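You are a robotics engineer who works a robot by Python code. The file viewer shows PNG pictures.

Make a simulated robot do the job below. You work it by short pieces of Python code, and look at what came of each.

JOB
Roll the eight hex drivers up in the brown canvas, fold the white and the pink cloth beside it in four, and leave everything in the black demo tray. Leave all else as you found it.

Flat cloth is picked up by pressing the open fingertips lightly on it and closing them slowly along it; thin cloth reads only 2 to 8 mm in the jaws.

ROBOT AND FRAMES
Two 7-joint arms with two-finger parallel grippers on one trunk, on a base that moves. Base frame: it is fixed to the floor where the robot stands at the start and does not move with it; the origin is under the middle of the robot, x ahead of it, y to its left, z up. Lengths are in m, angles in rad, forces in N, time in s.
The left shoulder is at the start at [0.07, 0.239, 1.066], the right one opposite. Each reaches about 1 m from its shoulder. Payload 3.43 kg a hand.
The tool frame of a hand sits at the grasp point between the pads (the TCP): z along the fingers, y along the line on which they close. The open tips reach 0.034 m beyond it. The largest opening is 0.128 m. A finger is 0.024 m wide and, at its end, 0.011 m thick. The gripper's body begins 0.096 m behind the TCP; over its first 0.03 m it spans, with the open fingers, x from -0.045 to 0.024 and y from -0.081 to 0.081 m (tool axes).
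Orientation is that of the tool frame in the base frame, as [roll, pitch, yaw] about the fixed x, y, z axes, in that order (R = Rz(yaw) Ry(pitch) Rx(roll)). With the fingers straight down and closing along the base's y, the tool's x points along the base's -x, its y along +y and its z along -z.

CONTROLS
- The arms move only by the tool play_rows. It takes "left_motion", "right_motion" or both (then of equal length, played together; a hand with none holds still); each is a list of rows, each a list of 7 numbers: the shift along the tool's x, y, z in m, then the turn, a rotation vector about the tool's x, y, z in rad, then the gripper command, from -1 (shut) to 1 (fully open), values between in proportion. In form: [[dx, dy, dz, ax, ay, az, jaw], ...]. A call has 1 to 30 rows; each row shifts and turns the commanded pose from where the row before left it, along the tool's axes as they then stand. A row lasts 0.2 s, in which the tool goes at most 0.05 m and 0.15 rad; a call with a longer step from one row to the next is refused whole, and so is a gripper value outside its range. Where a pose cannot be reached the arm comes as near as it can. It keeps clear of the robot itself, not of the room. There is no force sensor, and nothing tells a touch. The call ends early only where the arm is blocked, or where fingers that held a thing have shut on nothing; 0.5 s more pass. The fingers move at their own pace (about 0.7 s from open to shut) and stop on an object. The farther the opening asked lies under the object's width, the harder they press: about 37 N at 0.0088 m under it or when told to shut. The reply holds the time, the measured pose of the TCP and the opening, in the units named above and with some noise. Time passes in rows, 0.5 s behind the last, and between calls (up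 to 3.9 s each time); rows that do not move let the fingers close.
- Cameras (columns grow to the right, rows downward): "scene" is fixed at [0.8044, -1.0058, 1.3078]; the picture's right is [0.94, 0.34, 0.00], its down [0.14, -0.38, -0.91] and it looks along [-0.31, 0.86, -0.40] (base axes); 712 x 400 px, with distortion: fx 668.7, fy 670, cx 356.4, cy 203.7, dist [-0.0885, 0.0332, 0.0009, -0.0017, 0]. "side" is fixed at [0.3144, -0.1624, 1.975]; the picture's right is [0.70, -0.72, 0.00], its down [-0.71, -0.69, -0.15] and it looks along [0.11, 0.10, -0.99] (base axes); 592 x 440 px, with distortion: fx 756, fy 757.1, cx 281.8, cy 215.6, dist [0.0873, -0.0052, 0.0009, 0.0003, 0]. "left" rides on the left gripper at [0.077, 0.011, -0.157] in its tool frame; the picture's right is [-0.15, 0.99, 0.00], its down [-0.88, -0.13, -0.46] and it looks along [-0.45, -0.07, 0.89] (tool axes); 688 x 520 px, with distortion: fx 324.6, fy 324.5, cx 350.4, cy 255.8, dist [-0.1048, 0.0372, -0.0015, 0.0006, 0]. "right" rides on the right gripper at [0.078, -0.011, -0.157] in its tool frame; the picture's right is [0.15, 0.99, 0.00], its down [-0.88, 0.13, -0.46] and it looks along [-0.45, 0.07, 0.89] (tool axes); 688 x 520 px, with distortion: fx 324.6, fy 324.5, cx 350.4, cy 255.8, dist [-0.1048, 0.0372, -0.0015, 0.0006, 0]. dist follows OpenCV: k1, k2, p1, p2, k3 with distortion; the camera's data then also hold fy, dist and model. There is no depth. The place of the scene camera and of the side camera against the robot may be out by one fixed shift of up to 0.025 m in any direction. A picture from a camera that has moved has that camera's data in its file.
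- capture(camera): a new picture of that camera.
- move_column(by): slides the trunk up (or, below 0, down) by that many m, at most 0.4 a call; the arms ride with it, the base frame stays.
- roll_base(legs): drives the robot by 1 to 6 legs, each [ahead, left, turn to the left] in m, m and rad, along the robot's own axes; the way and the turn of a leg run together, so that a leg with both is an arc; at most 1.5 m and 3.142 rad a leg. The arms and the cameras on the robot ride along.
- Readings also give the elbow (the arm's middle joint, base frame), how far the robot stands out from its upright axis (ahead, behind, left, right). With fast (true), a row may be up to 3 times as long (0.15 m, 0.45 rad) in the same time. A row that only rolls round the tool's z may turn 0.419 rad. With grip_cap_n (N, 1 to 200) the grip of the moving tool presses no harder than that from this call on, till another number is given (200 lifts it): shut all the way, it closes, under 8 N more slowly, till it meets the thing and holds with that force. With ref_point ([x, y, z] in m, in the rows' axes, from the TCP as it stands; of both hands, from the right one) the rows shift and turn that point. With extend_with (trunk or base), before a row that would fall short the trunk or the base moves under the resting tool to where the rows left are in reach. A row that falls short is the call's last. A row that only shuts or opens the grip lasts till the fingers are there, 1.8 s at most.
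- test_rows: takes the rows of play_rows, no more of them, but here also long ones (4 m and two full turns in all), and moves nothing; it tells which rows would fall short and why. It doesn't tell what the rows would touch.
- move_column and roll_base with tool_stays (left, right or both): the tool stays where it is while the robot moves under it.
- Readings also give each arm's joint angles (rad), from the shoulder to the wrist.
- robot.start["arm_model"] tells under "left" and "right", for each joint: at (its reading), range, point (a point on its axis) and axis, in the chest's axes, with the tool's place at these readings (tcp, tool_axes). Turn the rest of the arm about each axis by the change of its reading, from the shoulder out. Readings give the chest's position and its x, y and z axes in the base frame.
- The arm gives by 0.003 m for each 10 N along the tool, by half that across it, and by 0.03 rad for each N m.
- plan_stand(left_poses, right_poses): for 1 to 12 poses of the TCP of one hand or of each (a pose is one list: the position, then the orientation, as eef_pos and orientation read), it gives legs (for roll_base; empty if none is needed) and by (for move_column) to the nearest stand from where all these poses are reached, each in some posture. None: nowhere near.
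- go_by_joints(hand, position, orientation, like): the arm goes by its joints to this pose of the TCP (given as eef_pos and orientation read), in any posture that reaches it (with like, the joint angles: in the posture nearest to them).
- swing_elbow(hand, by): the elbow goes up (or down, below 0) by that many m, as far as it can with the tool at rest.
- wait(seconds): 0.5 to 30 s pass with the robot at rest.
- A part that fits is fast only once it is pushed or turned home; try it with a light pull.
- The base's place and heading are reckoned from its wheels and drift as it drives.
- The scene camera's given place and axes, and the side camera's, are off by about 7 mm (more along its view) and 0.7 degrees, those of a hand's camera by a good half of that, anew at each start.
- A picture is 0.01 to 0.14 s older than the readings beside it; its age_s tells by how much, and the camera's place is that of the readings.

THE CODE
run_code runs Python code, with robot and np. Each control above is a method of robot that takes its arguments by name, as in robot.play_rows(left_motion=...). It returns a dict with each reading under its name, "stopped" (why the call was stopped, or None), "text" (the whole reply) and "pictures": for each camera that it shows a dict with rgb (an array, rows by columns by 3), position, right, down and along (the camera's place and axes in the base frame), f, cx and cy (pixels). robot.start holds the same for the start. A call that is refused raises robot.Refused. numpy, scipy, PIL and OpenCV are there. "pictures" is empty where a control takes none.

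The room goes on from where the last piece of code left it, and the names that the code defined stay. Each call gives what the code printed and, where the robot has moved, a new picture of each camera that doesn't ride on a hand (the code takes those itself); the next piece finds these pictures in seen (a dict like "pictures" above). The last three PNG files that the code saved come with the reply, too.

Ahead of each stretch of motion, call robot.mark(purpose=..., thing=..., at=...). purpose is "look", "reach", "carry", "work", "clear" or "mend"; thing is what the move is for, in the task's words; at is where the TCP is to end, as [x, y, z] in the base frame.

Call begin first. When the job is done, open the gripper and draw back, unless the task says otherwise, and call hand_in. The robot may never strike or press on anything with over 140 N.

Request:
begin()

```text
The code runs in /workdir/runs/start0.
time: 0.0
left_eef_pos: [0.6441, 0.1276, 0.9012]
left_orientation: [3.142, -0.002, 3.142]
left_finger_gap: 0.128
left_joint angles: [1.866, 0.473, -1.831, 1.593, 1.829, -1.447, 1.068]
left_elbow: [0.451, 0.407, 1.173]
right_eef_pos: [0.4418, -0.2785, 0.9623]
right_orientation: [3.14, -0.002, -3.142]
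right_finger_gap: 0.128
right_joint angles: [1.892, 1.016, -1.534, 2.264, -1.243, 1.696, -1.869]
right_elbow: [0.31, -0.587, 1.147]
trunk travel left (down, up): [-0.546, 0.394]
robot x, y, heading: [-0.0003, 0.0021, -0.002]
stands out: [0.7, 0.3, 0.48, 0.66]
chest position: [0.0043, -0.0008, 1.0659]
chest axes: [[1.0, 0.0, -0.0041], [0.0, 1.0, 0.0008], [0.0041, -0.0008, 1.0]]
at 0 s; pictures: scene, side
```

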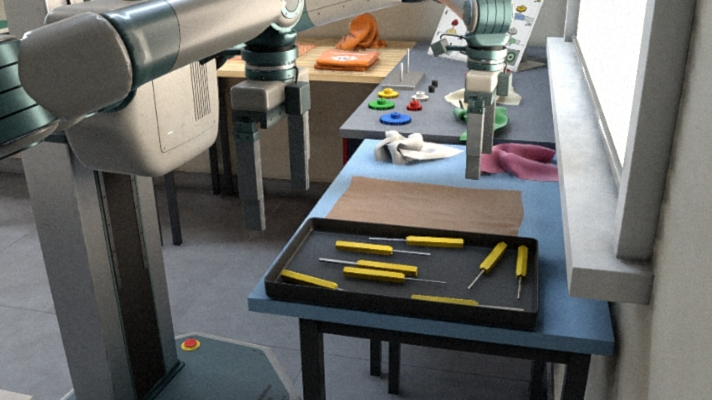

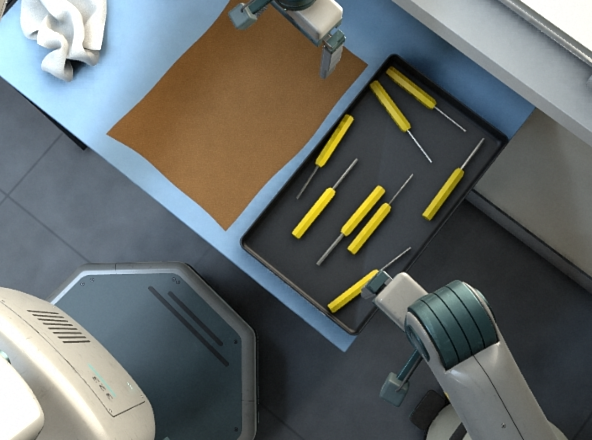

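```python
import cv2, json
from PIL import Image
print(robot.start.keys())
print({k:v for k,v in robot.start.items() if k not in ('pictures','text')})
P={}
for c in ['scene','side','left','right']:
    r=robot.capture(camera=c)
    p=r['pictures'][c]; P[c]=p
    print(c,{k:v for k,v in p.items() if k!='rgb'})
def save(img,name,s=1):
    im=Image.fromarray(img)
    if s!=1: im=im.resize((int(im.width*s),int(im.height*s)),Image.LANCZOS)
    im.save(name)
save(P['left']['rgb'],'l.png',1.5);save(P['right']['rgb'],'r.png',1.5);save(P['scene']['rgb'],'s.png',2)
```

```text
dict_keys(['stopped', 'text', 'time', 'left_eef_pos', 'left_orientation', 'left_finger_gap', 'left_joint angles', 'left_elbow', 'right_eef_pos', 'right_orientation', 'right_finger_gap', 'right_joint angles', 'right_elbow', 'trunk travel left (down, up)', 'robot x, y, heading', 'stands out', 'chest position', 'chest axes', 'pictures', 'arm_model'])
{'stopped': None, 'time': 0.0, 'left_eef_pos': [0.6441, 0.1276, 0.9012], 'left_orientation': [3.142, -0.002, 3.142], 'left_finger_gap': 0.128, 'left_joint angles': [1.866, 0.473, -1.831, 1.593, 1.829, -1.447, 1.068], 'left_elbow': [0.451, 0.407, 1.173], 'right_eef_pos': [0.4418, -0.2785, 0.9623], 'right_orientation': [3.14, -0.002, -3.142], 'right_finger_gap': 0.128, 'right_joint angles': [1.892, 1.016, -1.534, 2.264, -1.243, 1.696, -1.869], 'right_elbow': [0.31, -0.587, 1.147], 'trunk travel left (down, up)': [-0.546, 0.394], 'robot x, y, heading': [-0.0003, 0.0021, -0.002], 'stands out': [0.7, 0.3, 0.48, 0.66], 'chest position': [0.0043, -0.0008, 1.0659], 'chest axes': [[1.0, 0.0, -0.0041], [0.0, 1.0, 0.0008], [0.0041, -0.0008, 1.0]], 'arm_model': {'left': {'at': [1.86558, 0.47386, -1.83033, 1.59279, 1.82963, -1.44618, 1.06884], 'range': [[-1.15192, 2.96706], [-0.40143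, 2.56563], [-2.56563, 2.56563], [0.03491, 2.51327], [-2.86234, 2.86234], [-2.00713, 2.00713], [-3.00197, 3.00197]], 'point': [[0.0657, 0.1641, 0.0005], [0.0657, 0.2403, 0.0004], [0.175, 0.2989, 0.0341], [0.4462, 0.4077, 0.1088], [0.5258, 0.3283, 0.1043], [0.6353, 0.1292, 0.0767], [0.6356, 0.1291, 0.0217]], 'axis': [[0.0, -1.0, 0.0008], [-0.2945, 0.0007, 0.9557], [-0.8504, -0.4565, -0.2617], [0.1727, 0.2277, -0.9583], [-0.4782, 0.8699, 0.1205], [-0.8766, -0.4812, -0.0051], [-0.0064, 0.001, 1.0]], 'slides': [False, False, False, False, False, False, False], 'tcp': [0.6368, 0.129, -0.1593], 'tool_axes': [[-1.0, -0.0001, -0.0064], [-0.0001, 1.0, -0.001], [0.0064, -0.001, -1.0]]}, 'right': {'at': [1.89211, 1.01648, -1.53362, 2.26456, -1.2432, 1.69716, -1.86977], 'range': [[-1.15192, 2.96706], [-0.40143, 2.56563], [-2.56563, 2.56563], [0.03491, 2.51327], [-2.86234, 2.86234], [-2.00713, 2.00713], [-3.00197, 3.00197]], 'point': [[0.0657, -0.1625, 0.0008], [0.0657, -0.2386, 0.0008], [0.1298, -0.3479, 0.0225], [0.3052, -0.5856, 0.0832], [0.3656, -0.4939, 0.1076], [0.4322, -0.2768, 0.1368], [0.4326, -0.2769, 0.0818]], 'axis': [[0.0, -1.0, 0.0008], [0.3197, -0.0007, -0.9475], [0.4987, -0.8501, 0.1689], [-0.3494, -0.0188, 0.9368], [0.291, 0.9482, 0.1276], [-0.9557, 0.2942, -0.007], [0.0072, -0.0006, -1.0]], 'slides': [False, False, False, False, False, False, False], 'tcp': [0.4339, -0.277, -0.0992], 'tool_axes': [[-1.0, -0.0002, -0.0072], [-0.0002, 1.0, -0.0006], [0.0072, -0.0006, -1.0]]}}}
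scene {'position': array([ 0.8044, -1.0058,  1.3078]), 'right': array([0.9419, 0.336 , 0.    ]), 'down': array([ 0.1358, -0.3806, -0.9147]), 'along': array([-0.3074,  0.8615, -0.4041]), 'f': 668.7, 'cx': 356.4, 'cy': 203.7, 'fy': 670.0, 'dist': array([-0.0885,  0.0332,  0.0009, -0.0017,  0.    ]), 'model': 'radial', 'age_s': 0.112}
side {'position': array([ 0.3144, -0.1624,  1.975 ]), 'right': array([ 0.6968, -0.7172,  0.    ]), 'down': array([-0.7092, -0.689 , -0.1494]), 'along': array([ 0.1071,  0.1041, -0.9888]), 'f': 756.0, 'cx': 281.8, 'cy': 215.6, 'fy': 757.1, 'dist': array([ 0.0873, -0.0052,  0.0009,  0.0003,  0.    ]), 'model': 'radial', 'age_s': 0.12}
left {'position': array([0.5661, 0.1391, 1.0574]), 'right': array([1.457e-01, 9.893e-01, 3.000e-04]), 'down': array([ 0.8816, -0.13  ,  0.4537]), 'along': array([ 0.4488, -0.0658, -0.8912]), 'f': 324.6, 'cx': 350.4, 'cy': 255.8, 'fy': 324.5, 'dist': array([-0.1048,  0.0372, -0.0015,  0.0006,  0.    ]), 'model': 'radial', 'age_s': 0.111}
right {'position': array([ 0.3635, -0.2899,  1.1196]), 'right': array([-0.1472,  0.9891,  0.0014]), 'down': array([0.881 , 0.1304, 0.4546]), 'along': array([ 0.4495,  0.0681, -0.8907]), 'f': 324.6, 'cx': 350.4, 'cy': 255.8, 'fy': 324.5, 'dist': array([-0.1048,  0.0372, -0.0015,  0.0006,  0.    ]), 'model': 'radial', 'age_s': 0.132}
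at 0 s; pictures: l.png, r.png, s.png
```

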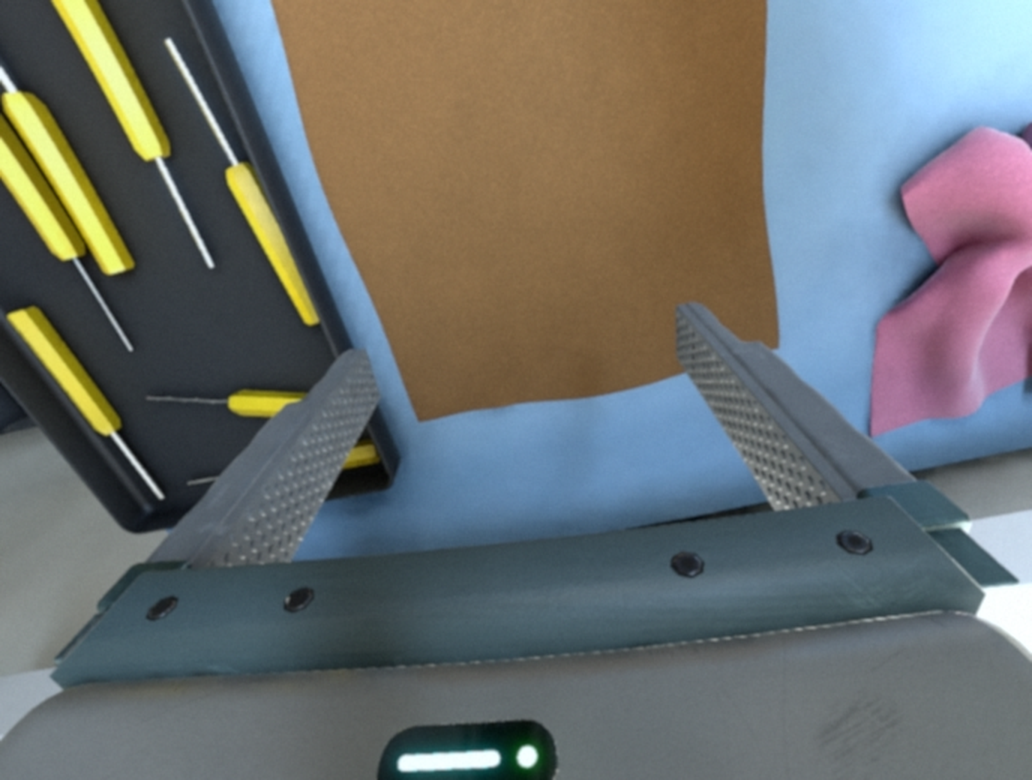

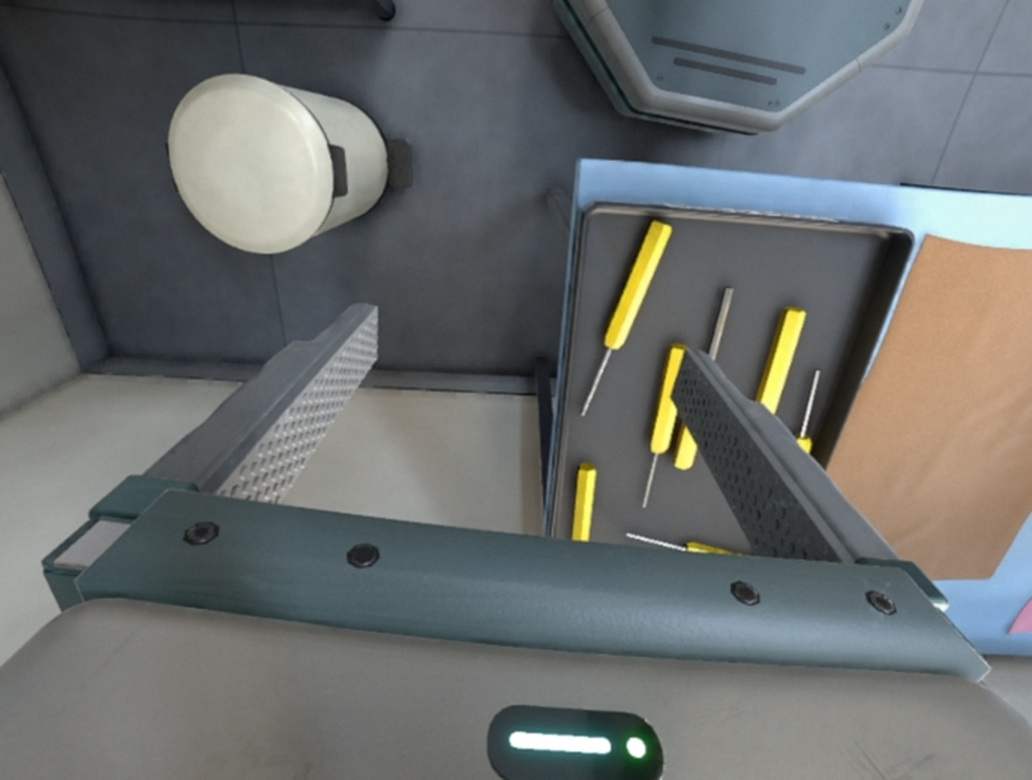

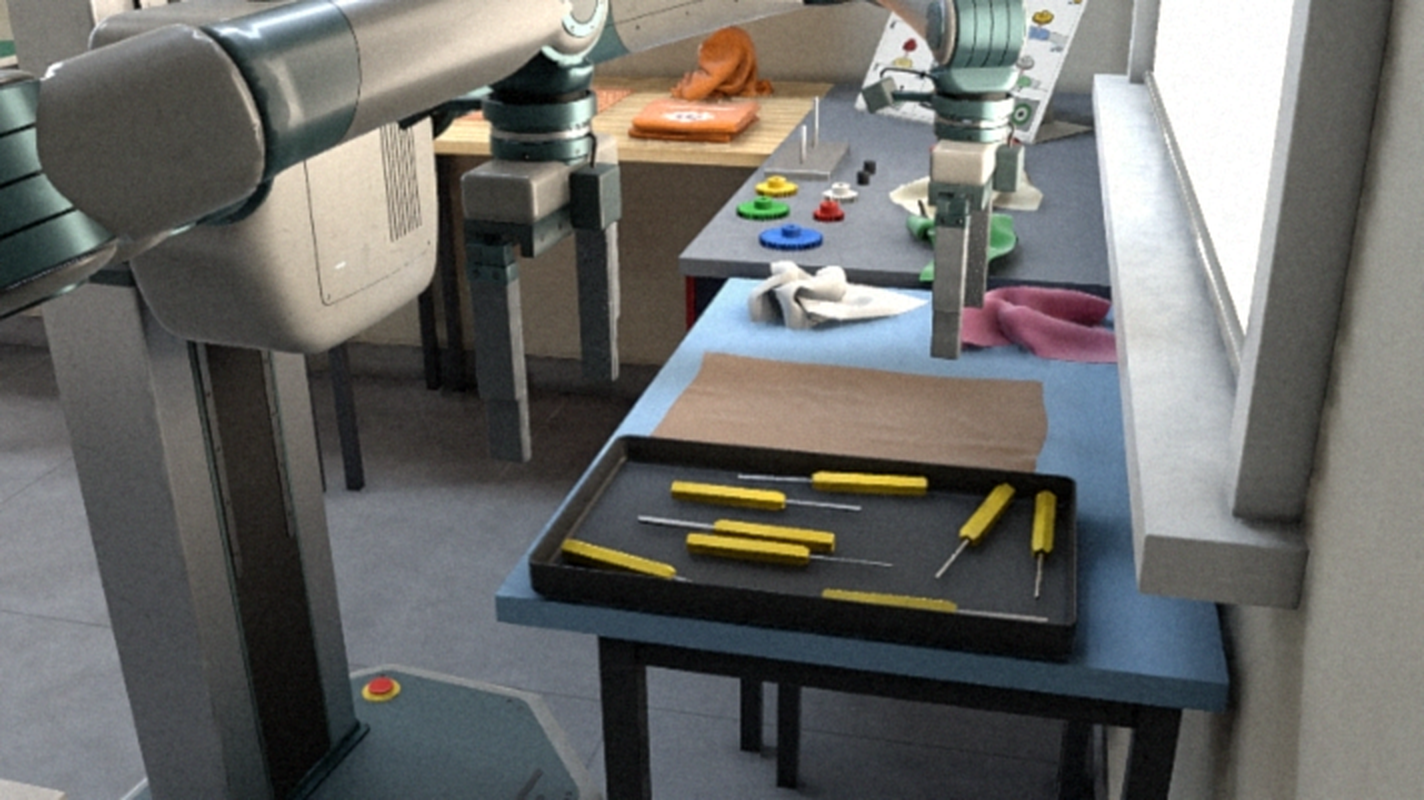

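```python
from scipy.spatial.transform import Rotation as Rot
def K_(p): return np.array([[p['f'],0,p['cx']],[0,p.get('fy',p['f']),p['cy']],[0,0,1.]])
def Rc(p): return np.array([p['right'],p['down'],p['along']],float)
def ray(p,uv):
    n=cv2.undistortPointsIter(np.array(uv,float).reshape(-1,1,2),K_(p),np.array(p['dist'],float),None,None,(3,50,1e-9)).reshape(-1,2)
    d=np.c_[n,np.ones(len(n))]@Rc(p)
    d/=np.linalg.norm(d,axis=1)[:,None]
    return d if np.ndim(uv)>1 else d[0]
def bp(p,uv,z):
    d=ray(p,uv); o=np.array(p['position'])
    t=(z-o[2])/d[...,2]
    return o+d*np.asarray(t)[...,None]
def proj(p,X):
    X=np.asarray(X,float); c=(X.reshape(-1,3)-p['position'])@Rc(p).T
    x=c[:,0]/c[:,2];y=c[:,1]/c[:,2];k1,k2,p1,p2,k3=p['dist'];r2=x*x+y*y
    f=1+k1*r2+k2*r2*r2+k3*r2**3
    xd=x*f+2*p1*x*y+p2*(r2+2*x*x); yd=y*f+p1*(r2+2*y*y)+2*p2*x*y
    uv=np.c_[p['f']*xd+p['cx'],p.get('fy',p['f'])*yd+p['cy']]
    uv[(c[:,2]<=0.01)|(r2>3.5)]=-1e4
    return uv.reshape(X.shape[:-1]+(2,))
def tri(obs):
    A=np.zeros((3,3));b=np.zeros(3)
    for p,uv in obs:
        d=ray(p,uv);M=np.eye(3)-np.outer(d,d);A+=M;b+=M@p['position']
    X=np.linalg.solve(A,b)
    return X,[np.round(proj(p,X)-uv,1) for p,uv in obs]
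np.set_printoptions(precision=4,suppress=True,linewidth=160)
S,D,L,R=P['scene'],P['side'],P['left'],P['right']
h=lambda u,v:(u/1.5,v/1.5)
print('canvas far right',tri([(L,h(419,421)),(D,(368,64))]))
print('canvas far left',tri([(L,h(779,347)),(S,(521,191)),(R,h(993,578))]))
print('canvas far left',tri([(L,h(779,347)),(R,h(993,578))]))
print('canvas near left',tri([(D,(107,134)),(S,(352.5,176.5))]))
print('canvas near right',tri([(D,(226,231)),(R,h(926,235))]))
print('table near right',tri([(D,(346,351)),(R,h(579,159)),(S,(248.5,297))]))
print('tip',tri([(D,(432,162)),(L,h(147,399)),(R,h(627,535)),(S,(468.5,288.5))]))
print('tip',tri([(L,h(147,399)),(R,h(627,535))]))
print('tip',tri([(L,h(131,350)),(R,h(645,507))]))
print('tip',tri([(L,h(168,40)),(R,h(817,371))]))
save(D['rgb'],'d.png',2.5)
```

```text
canvas far right (array([0.728 , 0.0396, 0.7686]), [array([-0.7, -1.3]), array([ 0.3, -0.8])])
canvas far left (array([0.7007, 0.2793, 0.7817]), [array([-0.4, -1.9]), array([-0.4,  1.9]), array([2.7, 3.1])])
canvas far left (array([0.7052, 0.2849, 0.7729]), [array([ 0.6, -1.9]), array([-0.7,  0.8])])
canvas near left (array([0.3431, 0.2604, 0.7766]), [array([ 0.1, -0.3]), array([-0.3,  0. ])])
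canvas near right (array([0.37  , 0.0116, 0.7687]), [array([ 2.3, -2.4]), array([ 2.2, -5. ])])
table near right (array([ 0.3652, -0.2548,  0.7782]), [array([ 1.2, -2.4]), array([-0.4, -4.4]), array([-0.1, -0.1])])
tip (array([ 0.6755, -0.1443,  0.7855]), [array([-1.4, -3.1]), array([-8.4, -0.8]), array([2.1, 0.4]), array([0.5, 4.1])])
tip (array([ 0.6815, -0.1441,  0.7776]), [array([-0.2,  0.6]), array([ 0.1, -0.5])])
tip (array([ 0.6453, -0.1363,  0.7777]), [array([-0.1,  0.6]), array([ 0.2, -0.5])])
tip (array([ 0.4905, -0.0318,  0.7763]), [array([0.1, 1. ]), array([ 0.4, -0.4])])
at 0 s; pictures: d.png
```

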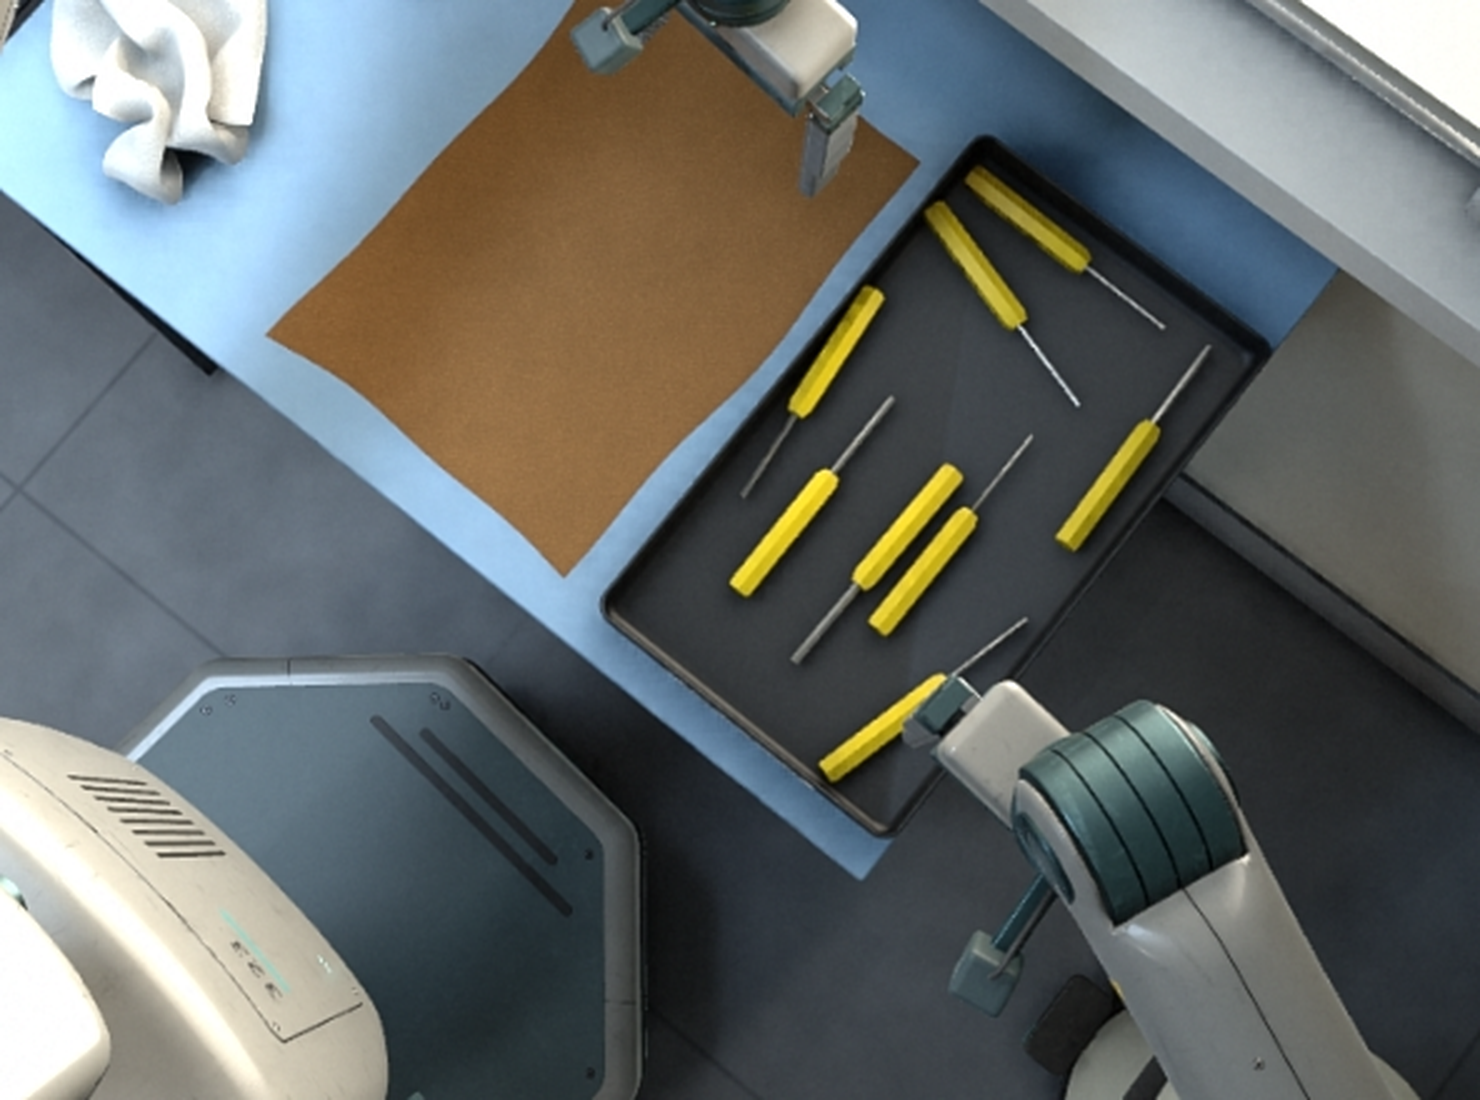

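```python
def ortho(p,z=0.772,xr=(0.25,0.95),yr=(-0.35,0.8),res=0.001,grid=0.05,lab=True):
    # up = +x, left = +y
    xs=np.arange(xr[1],xr[0],-res); ys=np.arange(yr[1],yr[0],-res)
    X,Y=np.meshgrid(xs,ys,indexing='ij')
    uv=proj(p,np.stack([X,Y,np.full_like(X,z)],-1)).astype(np.float32)
    im=cv2.remap(np.ascontiguousarray(p['rgb']),uv[...,0],uv[...,1],cv2.INTER_CUBIC)
    if grid:
        o=im.copy()
        for x in np.arange(np.ceil(xr[0]/grid-1e-6)*grid,xr[1],grid):
            r=int(round((xr[1]-x)/res)); cv2.line(o,(0,r),(im.shape[1],r),(255,255,255),1)
        for y in np.arange(np.ceil(yr[0]/grid-1e-6)*grid,yr[1],grid):
            c=int(round((yr[1]-y)/res)); cv2.line(o,(c,0),(c,im.shape[0]),(255,255,255),1)
        im=cv2.addWeighted(o,0.3,im,0.7,0)
        if lab:
            for x in np.arange(np.ceil(xr[0]/grid-1e-6)*grid,xr[1],grid):
                r=int(round((xr[1]-x)/res)); cv2.putText(im,'%.2f'%x,(2,r-2),0,0.4,(255,60,0),1)
            for y in np.arange(np.ceil(yr[0]/grid-1e-6)*grid,yr[1],grid):
                c=int(round((yr[1]-y)/res)); cv2.putText(im,'%.2f'%y,(c+2,12),0,0.4,(255,60,0),1)
    return im
save(ortho(D),'o1.png');save(ortho(S),'o2.png');save(np.vstack([ortho(L),ortho(R)]),'o3.png')
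```

```text
at 0 s; pictures: o1.png, o2.png, o3.png
```

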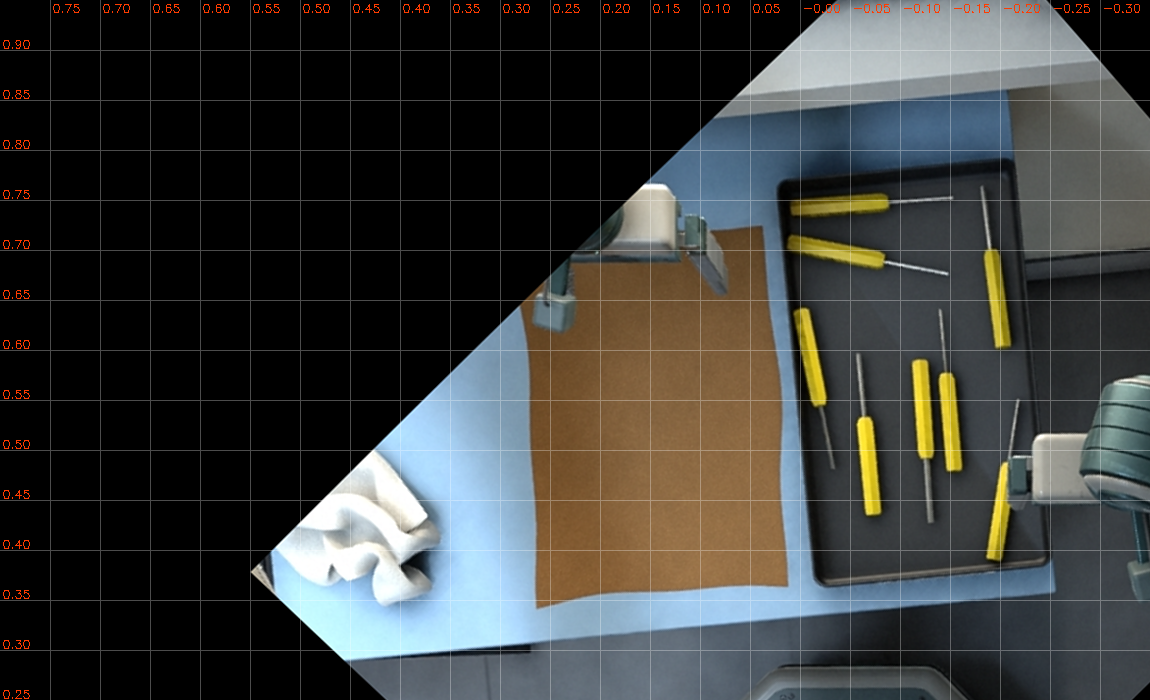

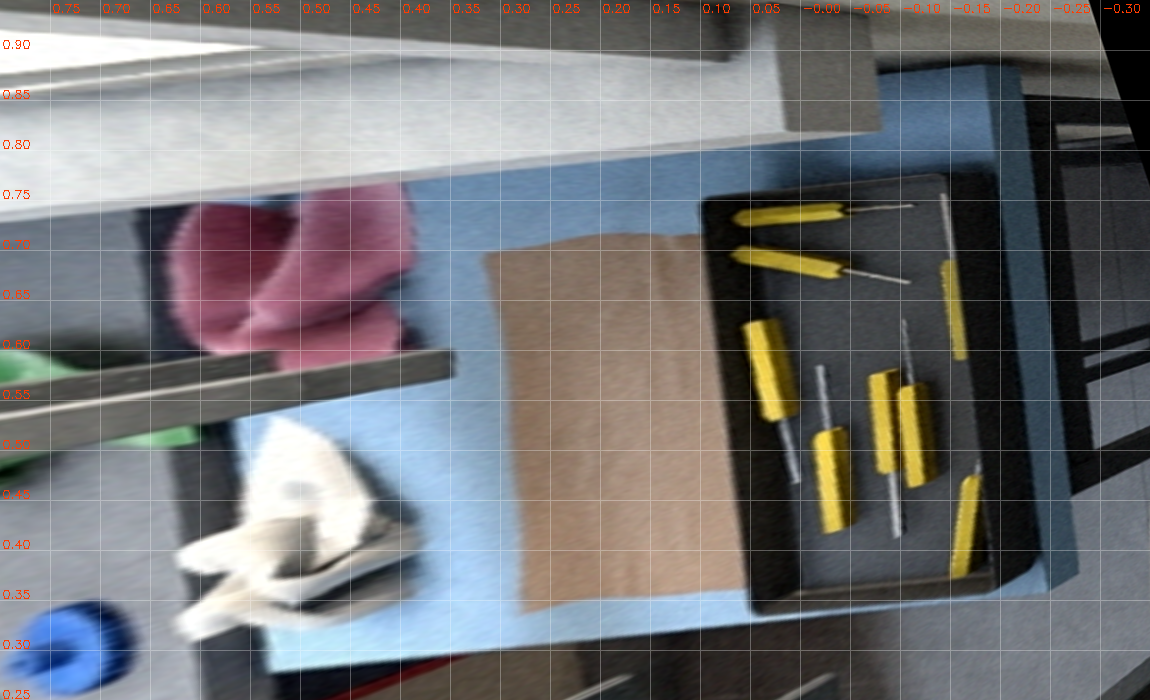

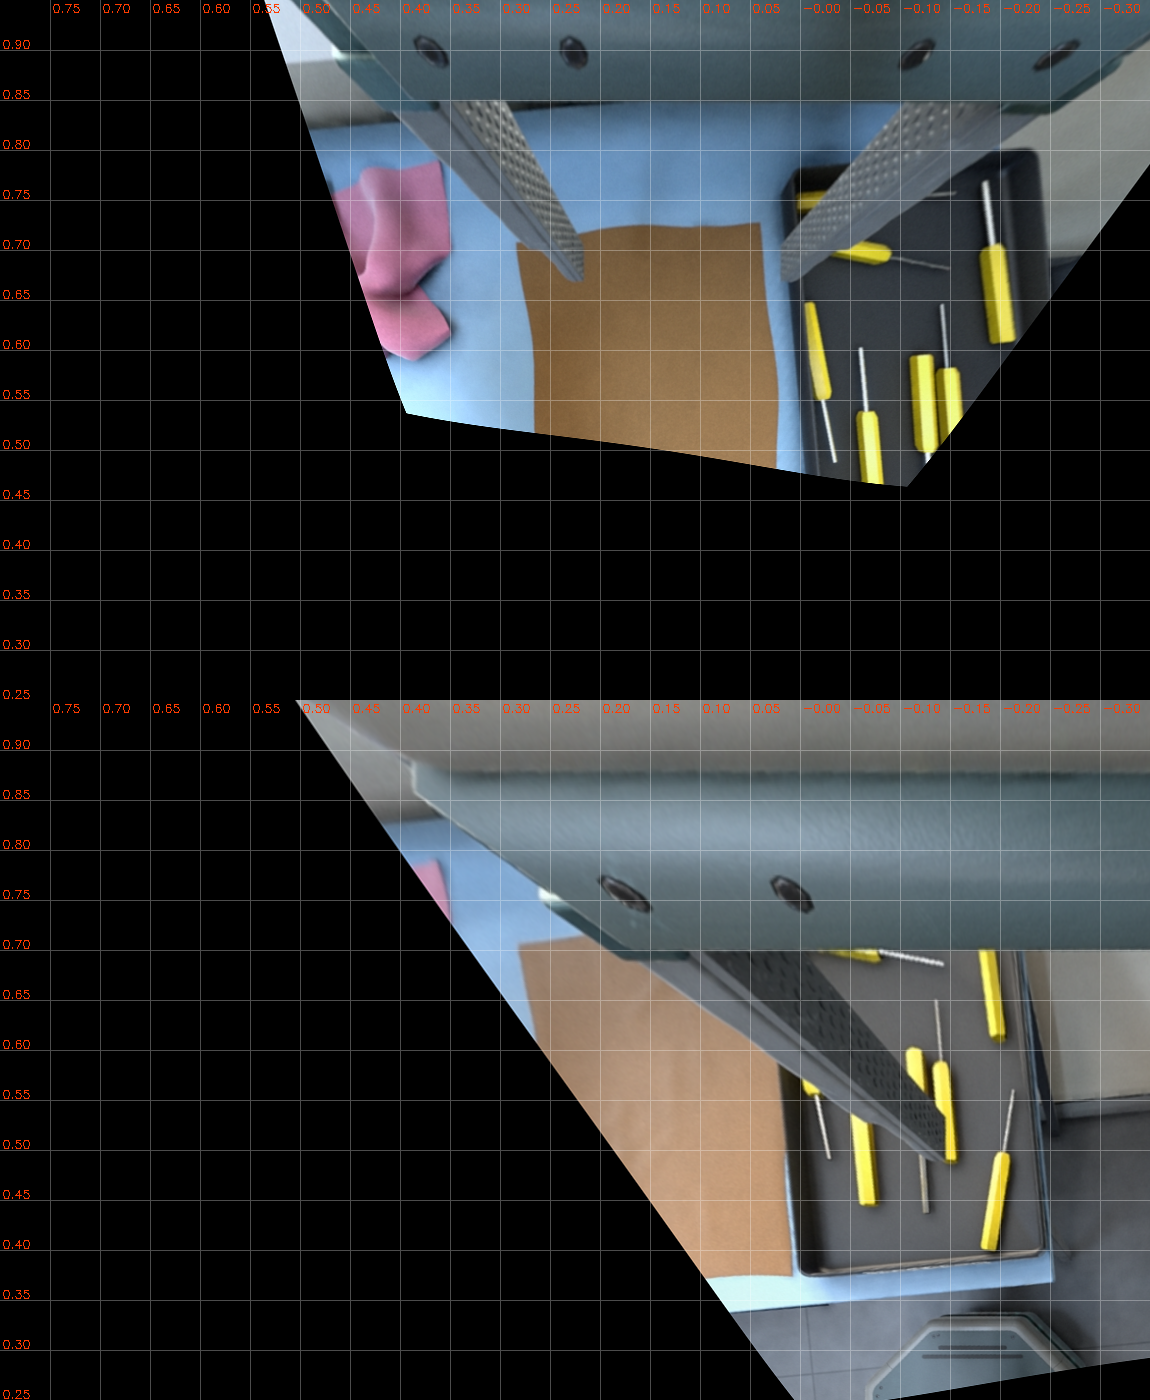

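```python
import os
print(os.cpu_count())
# sill: corner seen in scene; front edge seen in side
def line_tri(pa,uva,pb,uvb1,uvb2):
    n=np.cross(ray(pb,uvb1),ray(pb,uvb2)); d=ray(pa,uva); o=np.array(pa['position'])
    t=n@(np.array(pb['position'])-o)/(n@d); return o+t*d
for uv in [(1142/2,535/2),(1094/2,76/2)]:
    print('sill top front',line_tri(S,uv,D,(1030/2.5,8/2.5),(1479/2.5,328/2.5)))
print('sill bottom front',line_tri(S,(1140/2,590/2),D,(985/2.5,2/2.5),(1479/2.5,372/2.5)))
AM=robot.start['arm_model']
def fk(side,q,chest=np.array([0.0043,-0.0008,1.0659]),full=False):
    m=AM[side]; Rr=np.eye(3); t=np.zeros(3); pts=[];axs=[]
    for i in range(7):
        a=np.array(m['axis'][i]);a/=np.linalg.norm(a);p=np.array(m['point'][i])
        pts.append(Rr@p+t);axs.append(Rr@a)
        Ri=Rot.from_rotvec(a*(q[i]-m['at'][i])).as_matrix()
        t=Rr@(p-Ri@p)+t; Rr=Rr@Ri
    C=np.array(robot.start['chest axes']).T
    pos=C@(Rr@np.array(m['tcp'])+t)+chest; Rt=C@Rr@np.array(m['tool_axes']).T
    if full: return pos,Rt,np.array(pts)@C.T+chest,np.array(axs)@C.T
    return pos,Rt
for s in ['left','right']:
    o=fk(s,robot.start[s+'_joint angles'],full=True);print(o[0],o[2])
def Rtool(psi,tx=0,ty=0):
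    # psi: azimuth (deg) of tool x (camera side), fingers down; then tilt about base x / y (deg)
    a=np.radians(psi); x=np.array([np.cos(a),np.sin(a),0]); z=np.array([0,0,-1.]); y=np.cross(z,x)
    return Rot.from_rotvec(np.radians([tx,ty,0])).as_matrix()@np.c_[x,y,z]
print(Rtool(180))
def crop(p,box,s=4):
    x0,y0,x1,y1=box
    return cv2.resize(p['rgb'][y0:y1,x0:x1],None,fx=s,fy=s,interpolation=cv2.INTER_CUBIC)
save(crop(D,(230,40,520,350),4),'a.png'); save(crop(R,(360,120,640,380),4),'b.png'); save(crop(L,(0,0,290,370),3),'c.png')
print(robot.test_rows(right_motion=[[0,0,0.1,0,0,0,0]])['text'])
```

```text
2
sill top front [ 0.8128 -0.316   0.9444]
sill top front [0.632  1.6263 0.8718]
sill bottom front [ 0.8172 -0.2594  0.8767]
[0.6404 0.1283 0.904 ] [[0.07   0.1633 1.0663]
 [0.07   0.2395 1.0662]
 [0.1795 0.298  1.0996]
 [0.451  0.4065 1.1734]
 [0.5306 0.327  1.1684]
 [0.6398 0.1279 1.1401]
 [0.6399 0.1279 1.0851]]
[ 0.438  -0.2774  0.9646] [[ 0.07   -0.1633  1.0663]
 [ 0.07   -0.2394  1.0662]
 [ 0.1342 -0.3487  1.0876]
 [ 0.31   -0.5863  1.1474]
 [ 0.3705 -0.4947  1.1716]
 [ 0.4373 -0.2776  1.2006]
 [ 0.4375 -0.2776  1.1456]]
[[-1.  0.  0.]
 [ 0.  1.  0.]
 [ 0.  0. -1.]]
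every row is in reach
at 0 s; pictures: scene, side, a.png, b.png, c.png
```

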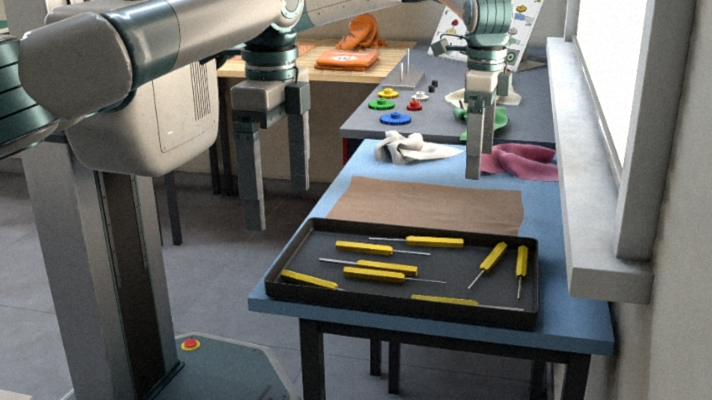

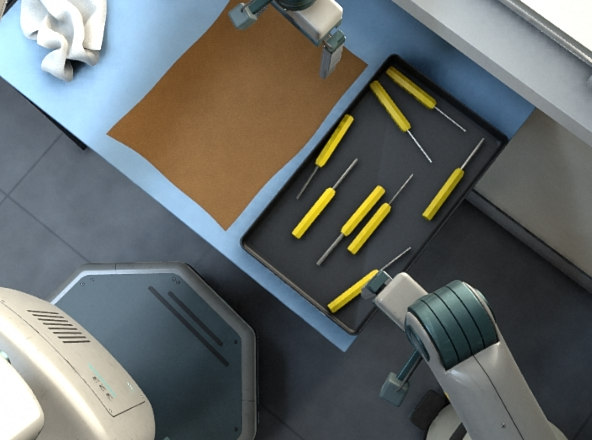

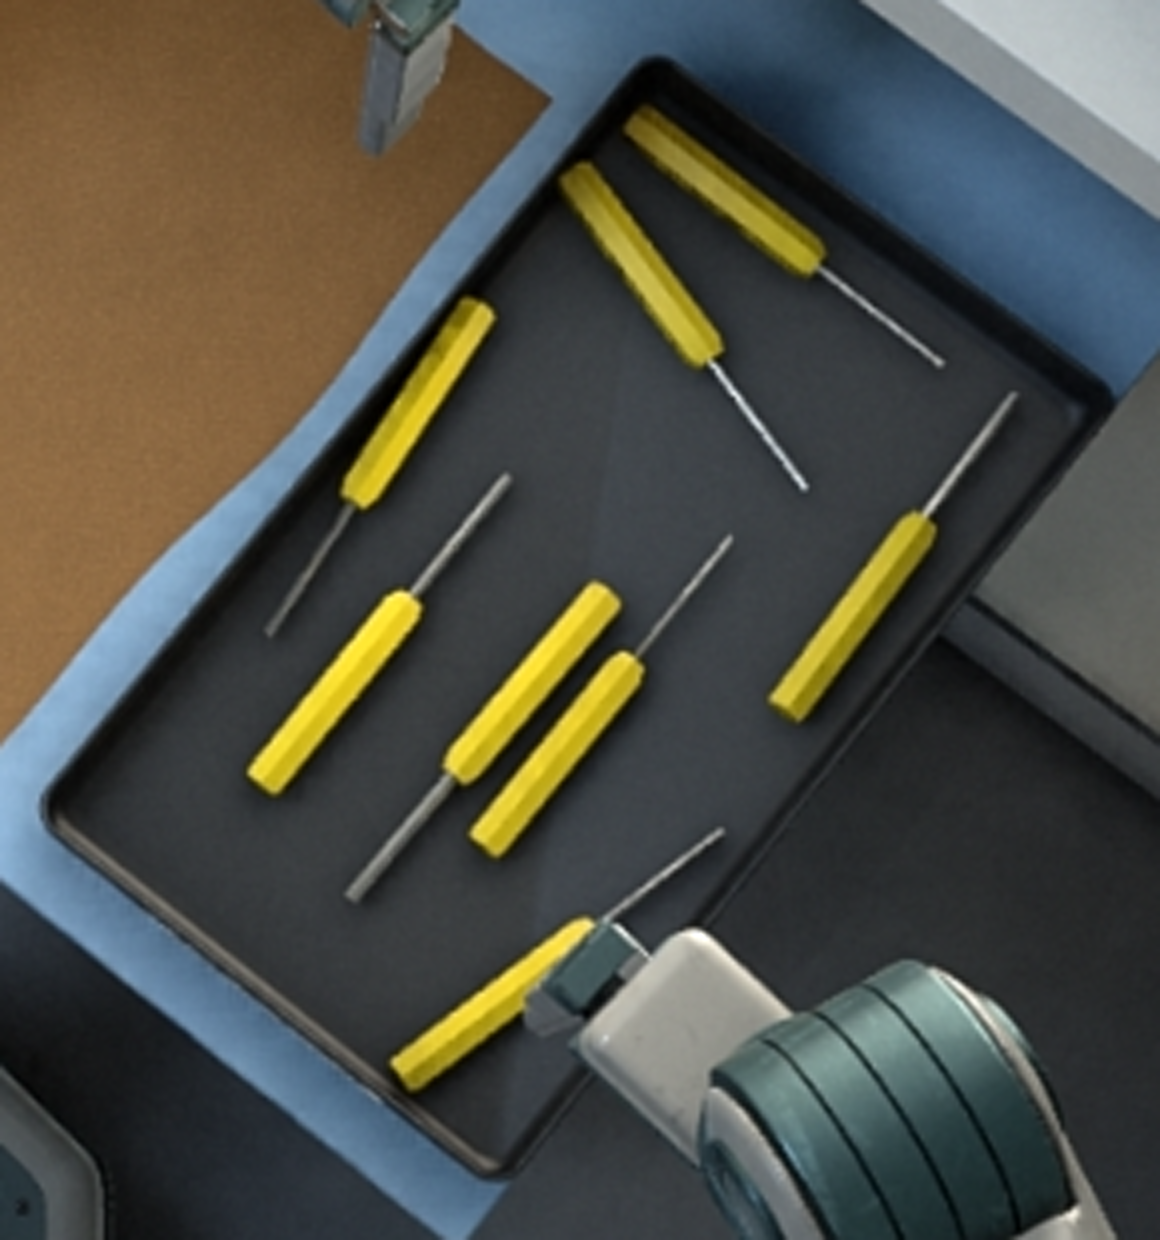

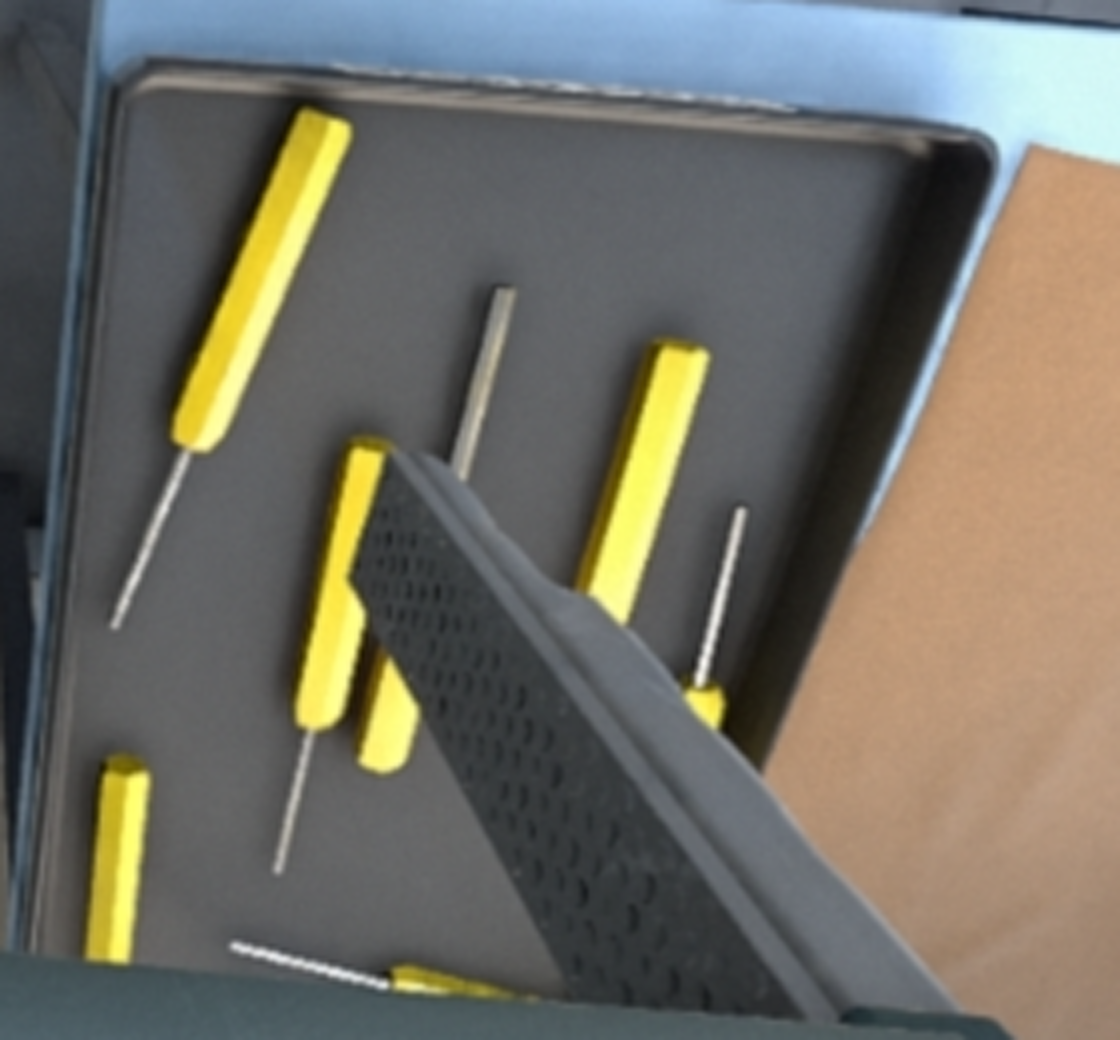

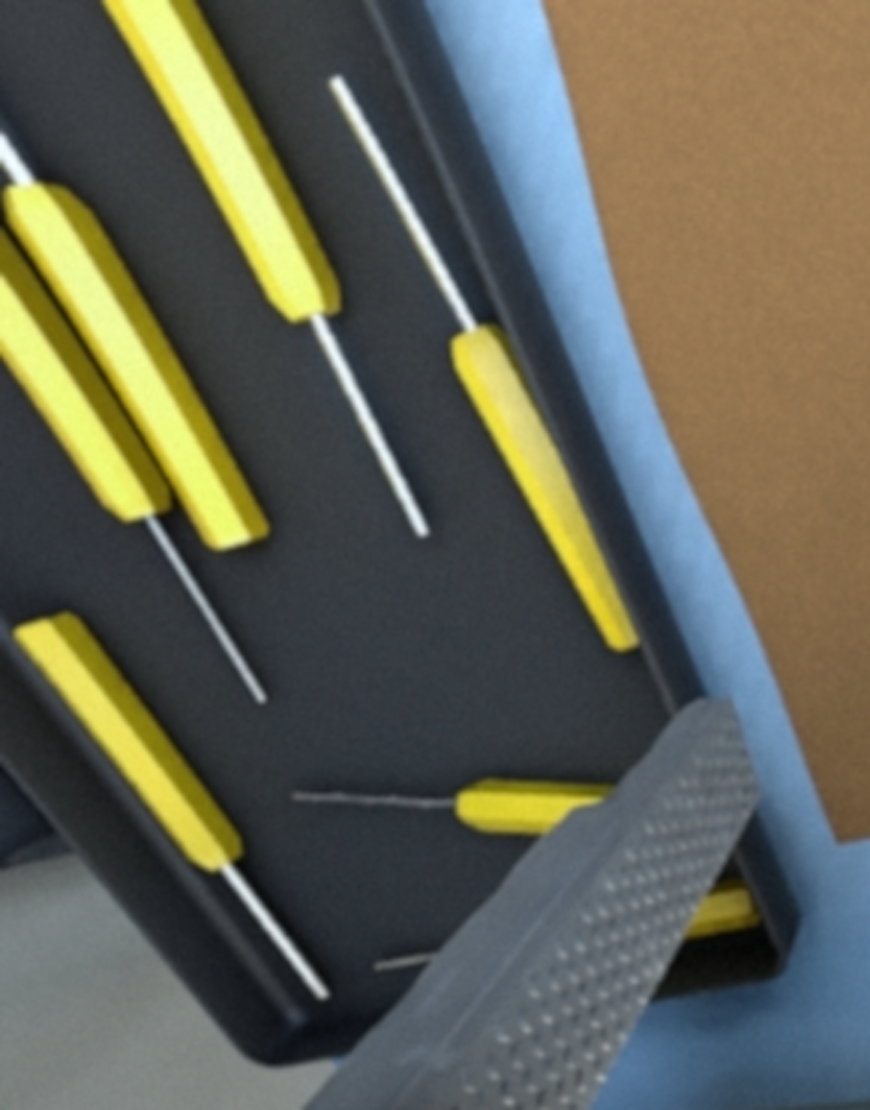

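```python
from scipy.optimize import least_squares
def uc(X,Y,x0,y0,s): return (x0+(X+.5)/s-.5,y0+(Y+.5)/s-.5)
OBS=[]  # (camname, picture, pointname, uv)
def add(cam,p,d,x0=0,y0=0,s=1):
    for k,v in d.items(): OBS.append((cam,p,k,uc(v[0],v[1],x0,y0,s)))
add('side',D,dict(t1=(943,365),n1=(820,267),t2=(806,490),n2=(709,360),t3=(268,636),n3=(351,505),t4=(508,474),n4=(414,593),t5=(351,900),n5=(452,776),t6=(731,536),n6=(637,657),t7=(1016,393),n7=(924,516),t8=(723,830),cFR=(552,99)),230,40,4)
add('side',D,dict(cNL=(267,335),cNR=(566,578),tNR=(862,880)),0,0,2.5)
add('right',R,dict(t8=(114,629),n8=(188,450),t5=(507,288),t6=(279,872),n6=(309,727),t3=(741,508),n3=(703,688),t2=(231,945),n2=(391,986),cNR=(1031,146)),360,120,4)
add('right',R,dict(cFL=(993,578),tNR=(579,159)),0,0,1.5)
add('left',L,dict(t3=(335,77),n3=(473,330),n4=(315,316),t4=(424,535),n6=(148,516),t6=(264,701),n5=(25,185),n7=(224,865),t7=(325,997),t2=(293,796),n2=(456,803),t1=(375,967),cFR=(836,843)),0,0,3)
add('left',L,dict(cFL=(779,347)),0,0,1.5)
add('scene',S,dict(t3=(738,476),n3=(812,480),n4=(786,503),t4=(861,509),t5=(639,519),n5=(715,526),n6=(810,558),t6=(892,565),n2=(966,541),t2=(938,576),n1=(1041,554),t1=(1036,597),n7=(957,608),t7=(1047,619),cNL=(705,352),cFL=(1043,381),tNR=(497,594)),0,0,2)
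CAMS=['scene','side','left','right']
CAL={c:np.zeros(6) for c in CAMS}
def cor(p,cam,c=None):
    c=CAL[cam] if c is None else c
    q=dict(p); M=Rc(p); u,_,vt=np.linalg.svd(M); M=u@vt
    q['position']=np.array(p['position'])+M.T@c[:3]
    M=Rot.from_rotvec(c[3:]).as_matrix()@M
    q['right'],q['down'],q['along']=M
    return q
def grp(n):
    if n[0] in 'tn' and n[1].isdigit(): return 0
    if n[0]=='c' and n[1].isupper(): return 1
    return None
def BA(extra=None):
    global PT
    names=sorted({o[2] for o in OBS})
    X0=[]
    for n in names:
        ob=[(cor(o[1],o[0]),o[3]) for o in OBS if o[2]==n]
        X0.append(tri(ob)[0] if len(ob)>1 else bp(ob[0][0],ob[0][1],0.777))
    pics={}
    for o in OBS: pics.setdefault(id(o[1]),[o[0],o[1],[],[]]); pics[id(o[1])][2].append(names.index(o[2])); pics[id(o[1])][3].append(o[3])
    def f(x):
        cs={c:x[6*i:6*i+6] for i,c in enumerate(CAMS)}; sh=x[24:27]; zs=x[27:29]; X=x[29:].reshape(-1,3); r=[]
        for cam,p,idx,uv in pics.values():
            r.append(((proj(cor(p,cam,cs[cam]),X[idx])-np.array(uv))/0.6).ravel())
        for c in CAMS:
            if c in('left','right'): r+= [cs[c][:3]/0.0025,cs[c][3:]/0.0045]
            else: r+=[(cs[c][:3]-Rc(P[c])@sh)/np.array([.004,.004,.008]),cs[c][3:]/0.008]
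        r.append(sh/0.012)
        r.append(np.array([(X[i,2]-zs[grp(n)])/0.0005 for i,n in enumerate(names) if grp(n) is not None]))
        if extra: r.append(extra(cs,dict(zip(names,X)),zs))
        return np.concatenate(r)
    x0=np.r_[np.concatenate([CAL[c] for c in CAMS]),0,0,0,0.777,0.77,np.ravel(X0)]
    s=least_squares(f,x0,loss='soft_l1',x_scale=0.003)
    for i,c in enumerate(CAMS): CAL[c]=s.x[6*i:6*i+6].copy()
    PT=dict(zip(names,s.x[29:].reshape(-1,3)))
    sd=np.sqrt(np.diag(np.linalg.pinv(s.jac.T@s.jac)))
    print('cost',s.cost,'z',s.x[27:29],'sd',sd[27:29],'shift',s.x[24:27]);print(CAL)
    for o in OBS:
        e=proj(cor(o[1],o[0]),PT[o[2]])-o[3]
        if np.abs(e).max()>1.2: print('res',o[0],o[2],e)
BA()
for k,v in PT.items(): print(k,v)
Sc,Dc=cor(S,'scene'),cor(D,'side')
print('sill top front',line_tri(Sc,(1142/2,535/2),Dc,(1030/2.5,8/2.5),(1479/2.5,328/2.5)))
print('sill bottom front',line_tri(Sc,(1140/2,590/2),Dc,(985/2.5,2/2.5),(1479/2.5,372/2.5)))
```

```text
cost 25.28028330916731 z [0.7769 0.7662] sd [0.003  0.0036] shift [ 0.009  -0.0009 -0.0152]
{'scene': array([ 0.0088,  0.0166, -0.0002, -0.0026,  0.0003, -0.013 ]), 'side': array([ 0.0063, -0.0038,  0.0174, -0.0022, -0.    , -0.0008]), 'left': array([-0.0005,  0.001 , -0.0015, -0.002 , -0.0021,  0.0048]), 'right': array([ 0.0006, -0.001 ,  0.0009,  0.0002,  0.0042, -0.0013])}
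res left n2 [2.1957 0.0579]
cFL [0.7097 0.2889 0.7662]
cFR [0.7319 0.038  0.7662]
cNL [0.3532 0.2608 0.7662]
cNR [0.3754 0.0113 0.7662]
n1 [ 0.752  -0.0889  0.777 ]
n2 [ 0.6928 -0.0842  0.7771]
n3 [ 0.5513 -0.0209  0.777 ]
n4 [ 0.5404 -0.0647  0.7768]
n5 [ 0.4996 -0.1253  0.7772]
n6 [ 0.5841 -0.145   0.7765]
n7 [ 0.7046 -0.1874  0.7773]
n8 [ 0.4963 -0.2056  0.7769]
t1 [ 0.7562 -0.1515  0.7768]
t2 [ 0.6816 -0.1464  0.7768]
t3 [ 0.4892 -0.0339  0.7768]
t4 [ 0.6031 -0.0581  0.7769]
t5 [ 0.4362 -0.1297  0.7769]
t6 [ 0.6463 -0.1384  0.7766]
t7 [ 0.7676 -0.1797  0.777 ]
t8 [ 0.5576 -0.2152  0.7769]
tNR [ 0.3693 -0.2529  0.7643]
sill top front [ 0.8223 -0.331   0.9339]
sill bottom front [ 0.8262 -0.2766  0.8678]
at 0 s; pictures: none, as the robot has not moved
```

```python
TIP=0.034
def st2pose(s):
    Rm=Rtool(s[3],s[4],s[5]); return np.array(s[:3])-TIP*Rm[:,2],Rm
def meas(r,h):
    return np.array(r[h+'_eef_pos']),Rot.from_euler('xyz',r[h+'_orientation']).as_matrix()
LAST=robot.start
CMD={h:meas(LAST,h) for h in('left','right')}
CMD={h:(CMD[h][0],Rtool(180)) for h in CMD}
ST={h:np.r_[CMD[h][0]+TIP*CMD[h][1][:,2],180,0,0,0.128] for h in CMD}   # tip xyz, psi, tx, ty, gap
def W(p=None,psi=None,tx=None,ty=None,g=None,v=0.04,n=None,d=None,z=None):
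    return dict(p=p,psi=psi,tx=tx,ty=ty,g=g,v=v,n=n,d=d,z=z)
def states(s0,wps,smooth=1.5,w=0.135):
    ks=[np.array(s0,float)];ts=[0.]
    for a in wps:
        s=ks[-1].copy()
        if a['p'] is not None: s[:3]=a['p']
        if a['d'] is not None: s[:3]+=a['d']
        if a['z'] is not None: s[2]=a['z']
        for i,k in((3,'psi'),(4,'tx'),(5,'ty'),(6,'g')):
            if a[k] is not None: s[i]=a[k]
        p0,R0=st2pose(ks[-1]);p1,R1=st2pose(s)
        ang=np.radians(np.linalg.norm(s[3:6]-ks[-1][3:6]))
        n=max(np.linalg.norm(p1-p0)/a['v'],ang/w,a['n'] or 0,1e-3)
        ks.append(s);ts.append(ts[-1]+n)
    ks=np.array(ks);ts=np.array(ts)
    N=max(1,int(np.ceil(ts[-1]+smooth-1e-6))); ts=ts*(N-smooth)/ts[-1] if N>smooth else ts
    out=[]
    for k in range(1,N+1):
        tt=np.linspace(k-smooth,k,15)
        out.append([np.interp(tt,ts,ks[:,i]).mean() for i in range(7)])
    out=np.array(out); out[-1]=ks[-1]
    return out
def torows(cmd,S_):
    p,Rm=cmd;rows=[]
    for s in S_:
        p1,R1=st2pose(s)
        rows.append([float(x) for x in np.r_[Rm.T@(p1-p),Rot.from_matrix(Rm.T@R1).as_rotvec(),np.clip(s[6]/0.064-1,-1,1)]])
        p,Rm=p1,R1
    return rows
def report(r=None):
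    r=r or LAST
    for h in('left','right'):
        p,Rm=meas(r,h)
        print(h,'tip',p+TIP*Rm[:,2],'err mm',np.round((p-CMD[h][0])*1e3,1),'rot mrad',np.round(Rot.from_matrix(Rm@CMD[h][1].T).as_rotvec()*1e3),'gap',r[h+'_finger_gap'],'q',r[h+'_joint angles'])
    print('t',r['time'],'chest',r['chest position'],'stopped',r['stopped'])
def go(left=None,right=None,test=False,smooth=1.5,quiet=False,w=0.135,**kw):
    global LAST
    SS={h:(states(ST[h],wp,smooth,w) if isinstance(wp,list) else wp) for h,wp in(('left',left),('right',right)) if wp is not None}
    N=max(len(s) for s in SS.values())
    SS={h:np.vstack([s]+[s[-1:]]*(N-len(s))) for h,s in SS.items()}
    if test:
        k=int(np.ceil(N/30)); idx=list(range(N-1,-1,-k))[::-1]
        print(N,'rows:',robot.test_rows(**{h+'_motion':torows(CMD[h],s[idx]) for h,s in SS.items()})['text']);return
    for i in range(0,N,30):
        r=robot.play_rows(**{h+'_motion':torows(CMD[h],s[i:i+30]) for h,s in SS.items()},**kw); LAST=r
        for h,s in SS.items():
            ST[h]=s[i:i+30][-1].copy(); CMD[h]=st2pose(ST[h])
        if r['stopped']:
            print('STOPPED',r['text']); report(); raise RuntimeError('stopped')
    if not quiet: print(N,'rows'); report()
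    return r
def tcp(p,psi=0,tx=0,ty=0): return [float(x) for x in np.round(st2pose(np.r_[p,psi,tx,ty])[0],4)]
RAW={}
def cap(c):
    p=robot.capture(camera=c)['pictures'][c]; RAW[c]=p; return cor(p,c)
def drv(i,off=0.025):
    t,n=PT['t%d'%i],PT['n%d'%i]; d=(t-n)[:2]; d/=np.linalg.norm(d)
    return n[:2]-off*d,np.degrees(np.arctan2(d[1],d[0]))
for i in range(1,9): print(i,drv(i))
g,a=drv(4)
wr=[W([g[0]-0.01,g[1]-0.01,0.86],psi=180+a,g=0.04),W([g[0],g[1],0.82])]
wl=[W([0.56,0.30,0.93],psi=135),W([0.47,0.37,0.93],psi=94.5,g=0.09)]
go(left=wl,right=wr,test=True)
```

```text
1 (array([ 0.7503, -0.0639]), np.float64(-86.17007902080039))
2 (array([ 0.6972, -0.0595]), np.float64(-100.15374632539177))
3 (array([ 0.5758, -0.0157]), np.float64(-168.12795353680696))
4 (array([ 0.5155, -0.0673]), np.float64(5.98008075682966))
5 (array([ 0.5245, -0.1236]), np.float64(-176.06524593110996))
6 (array([ 0.5593, -0.1476]), np.float64(6.051302533530904))
7 (array([ 0.6798, -0.1904]), np.float64(6.951387860798588))
8 (array([ 0.4716, -0.2018]), np.float64(-8.845101246196478))
13 rows: every row is in reach
at 0 s; pictures: scene, side
```

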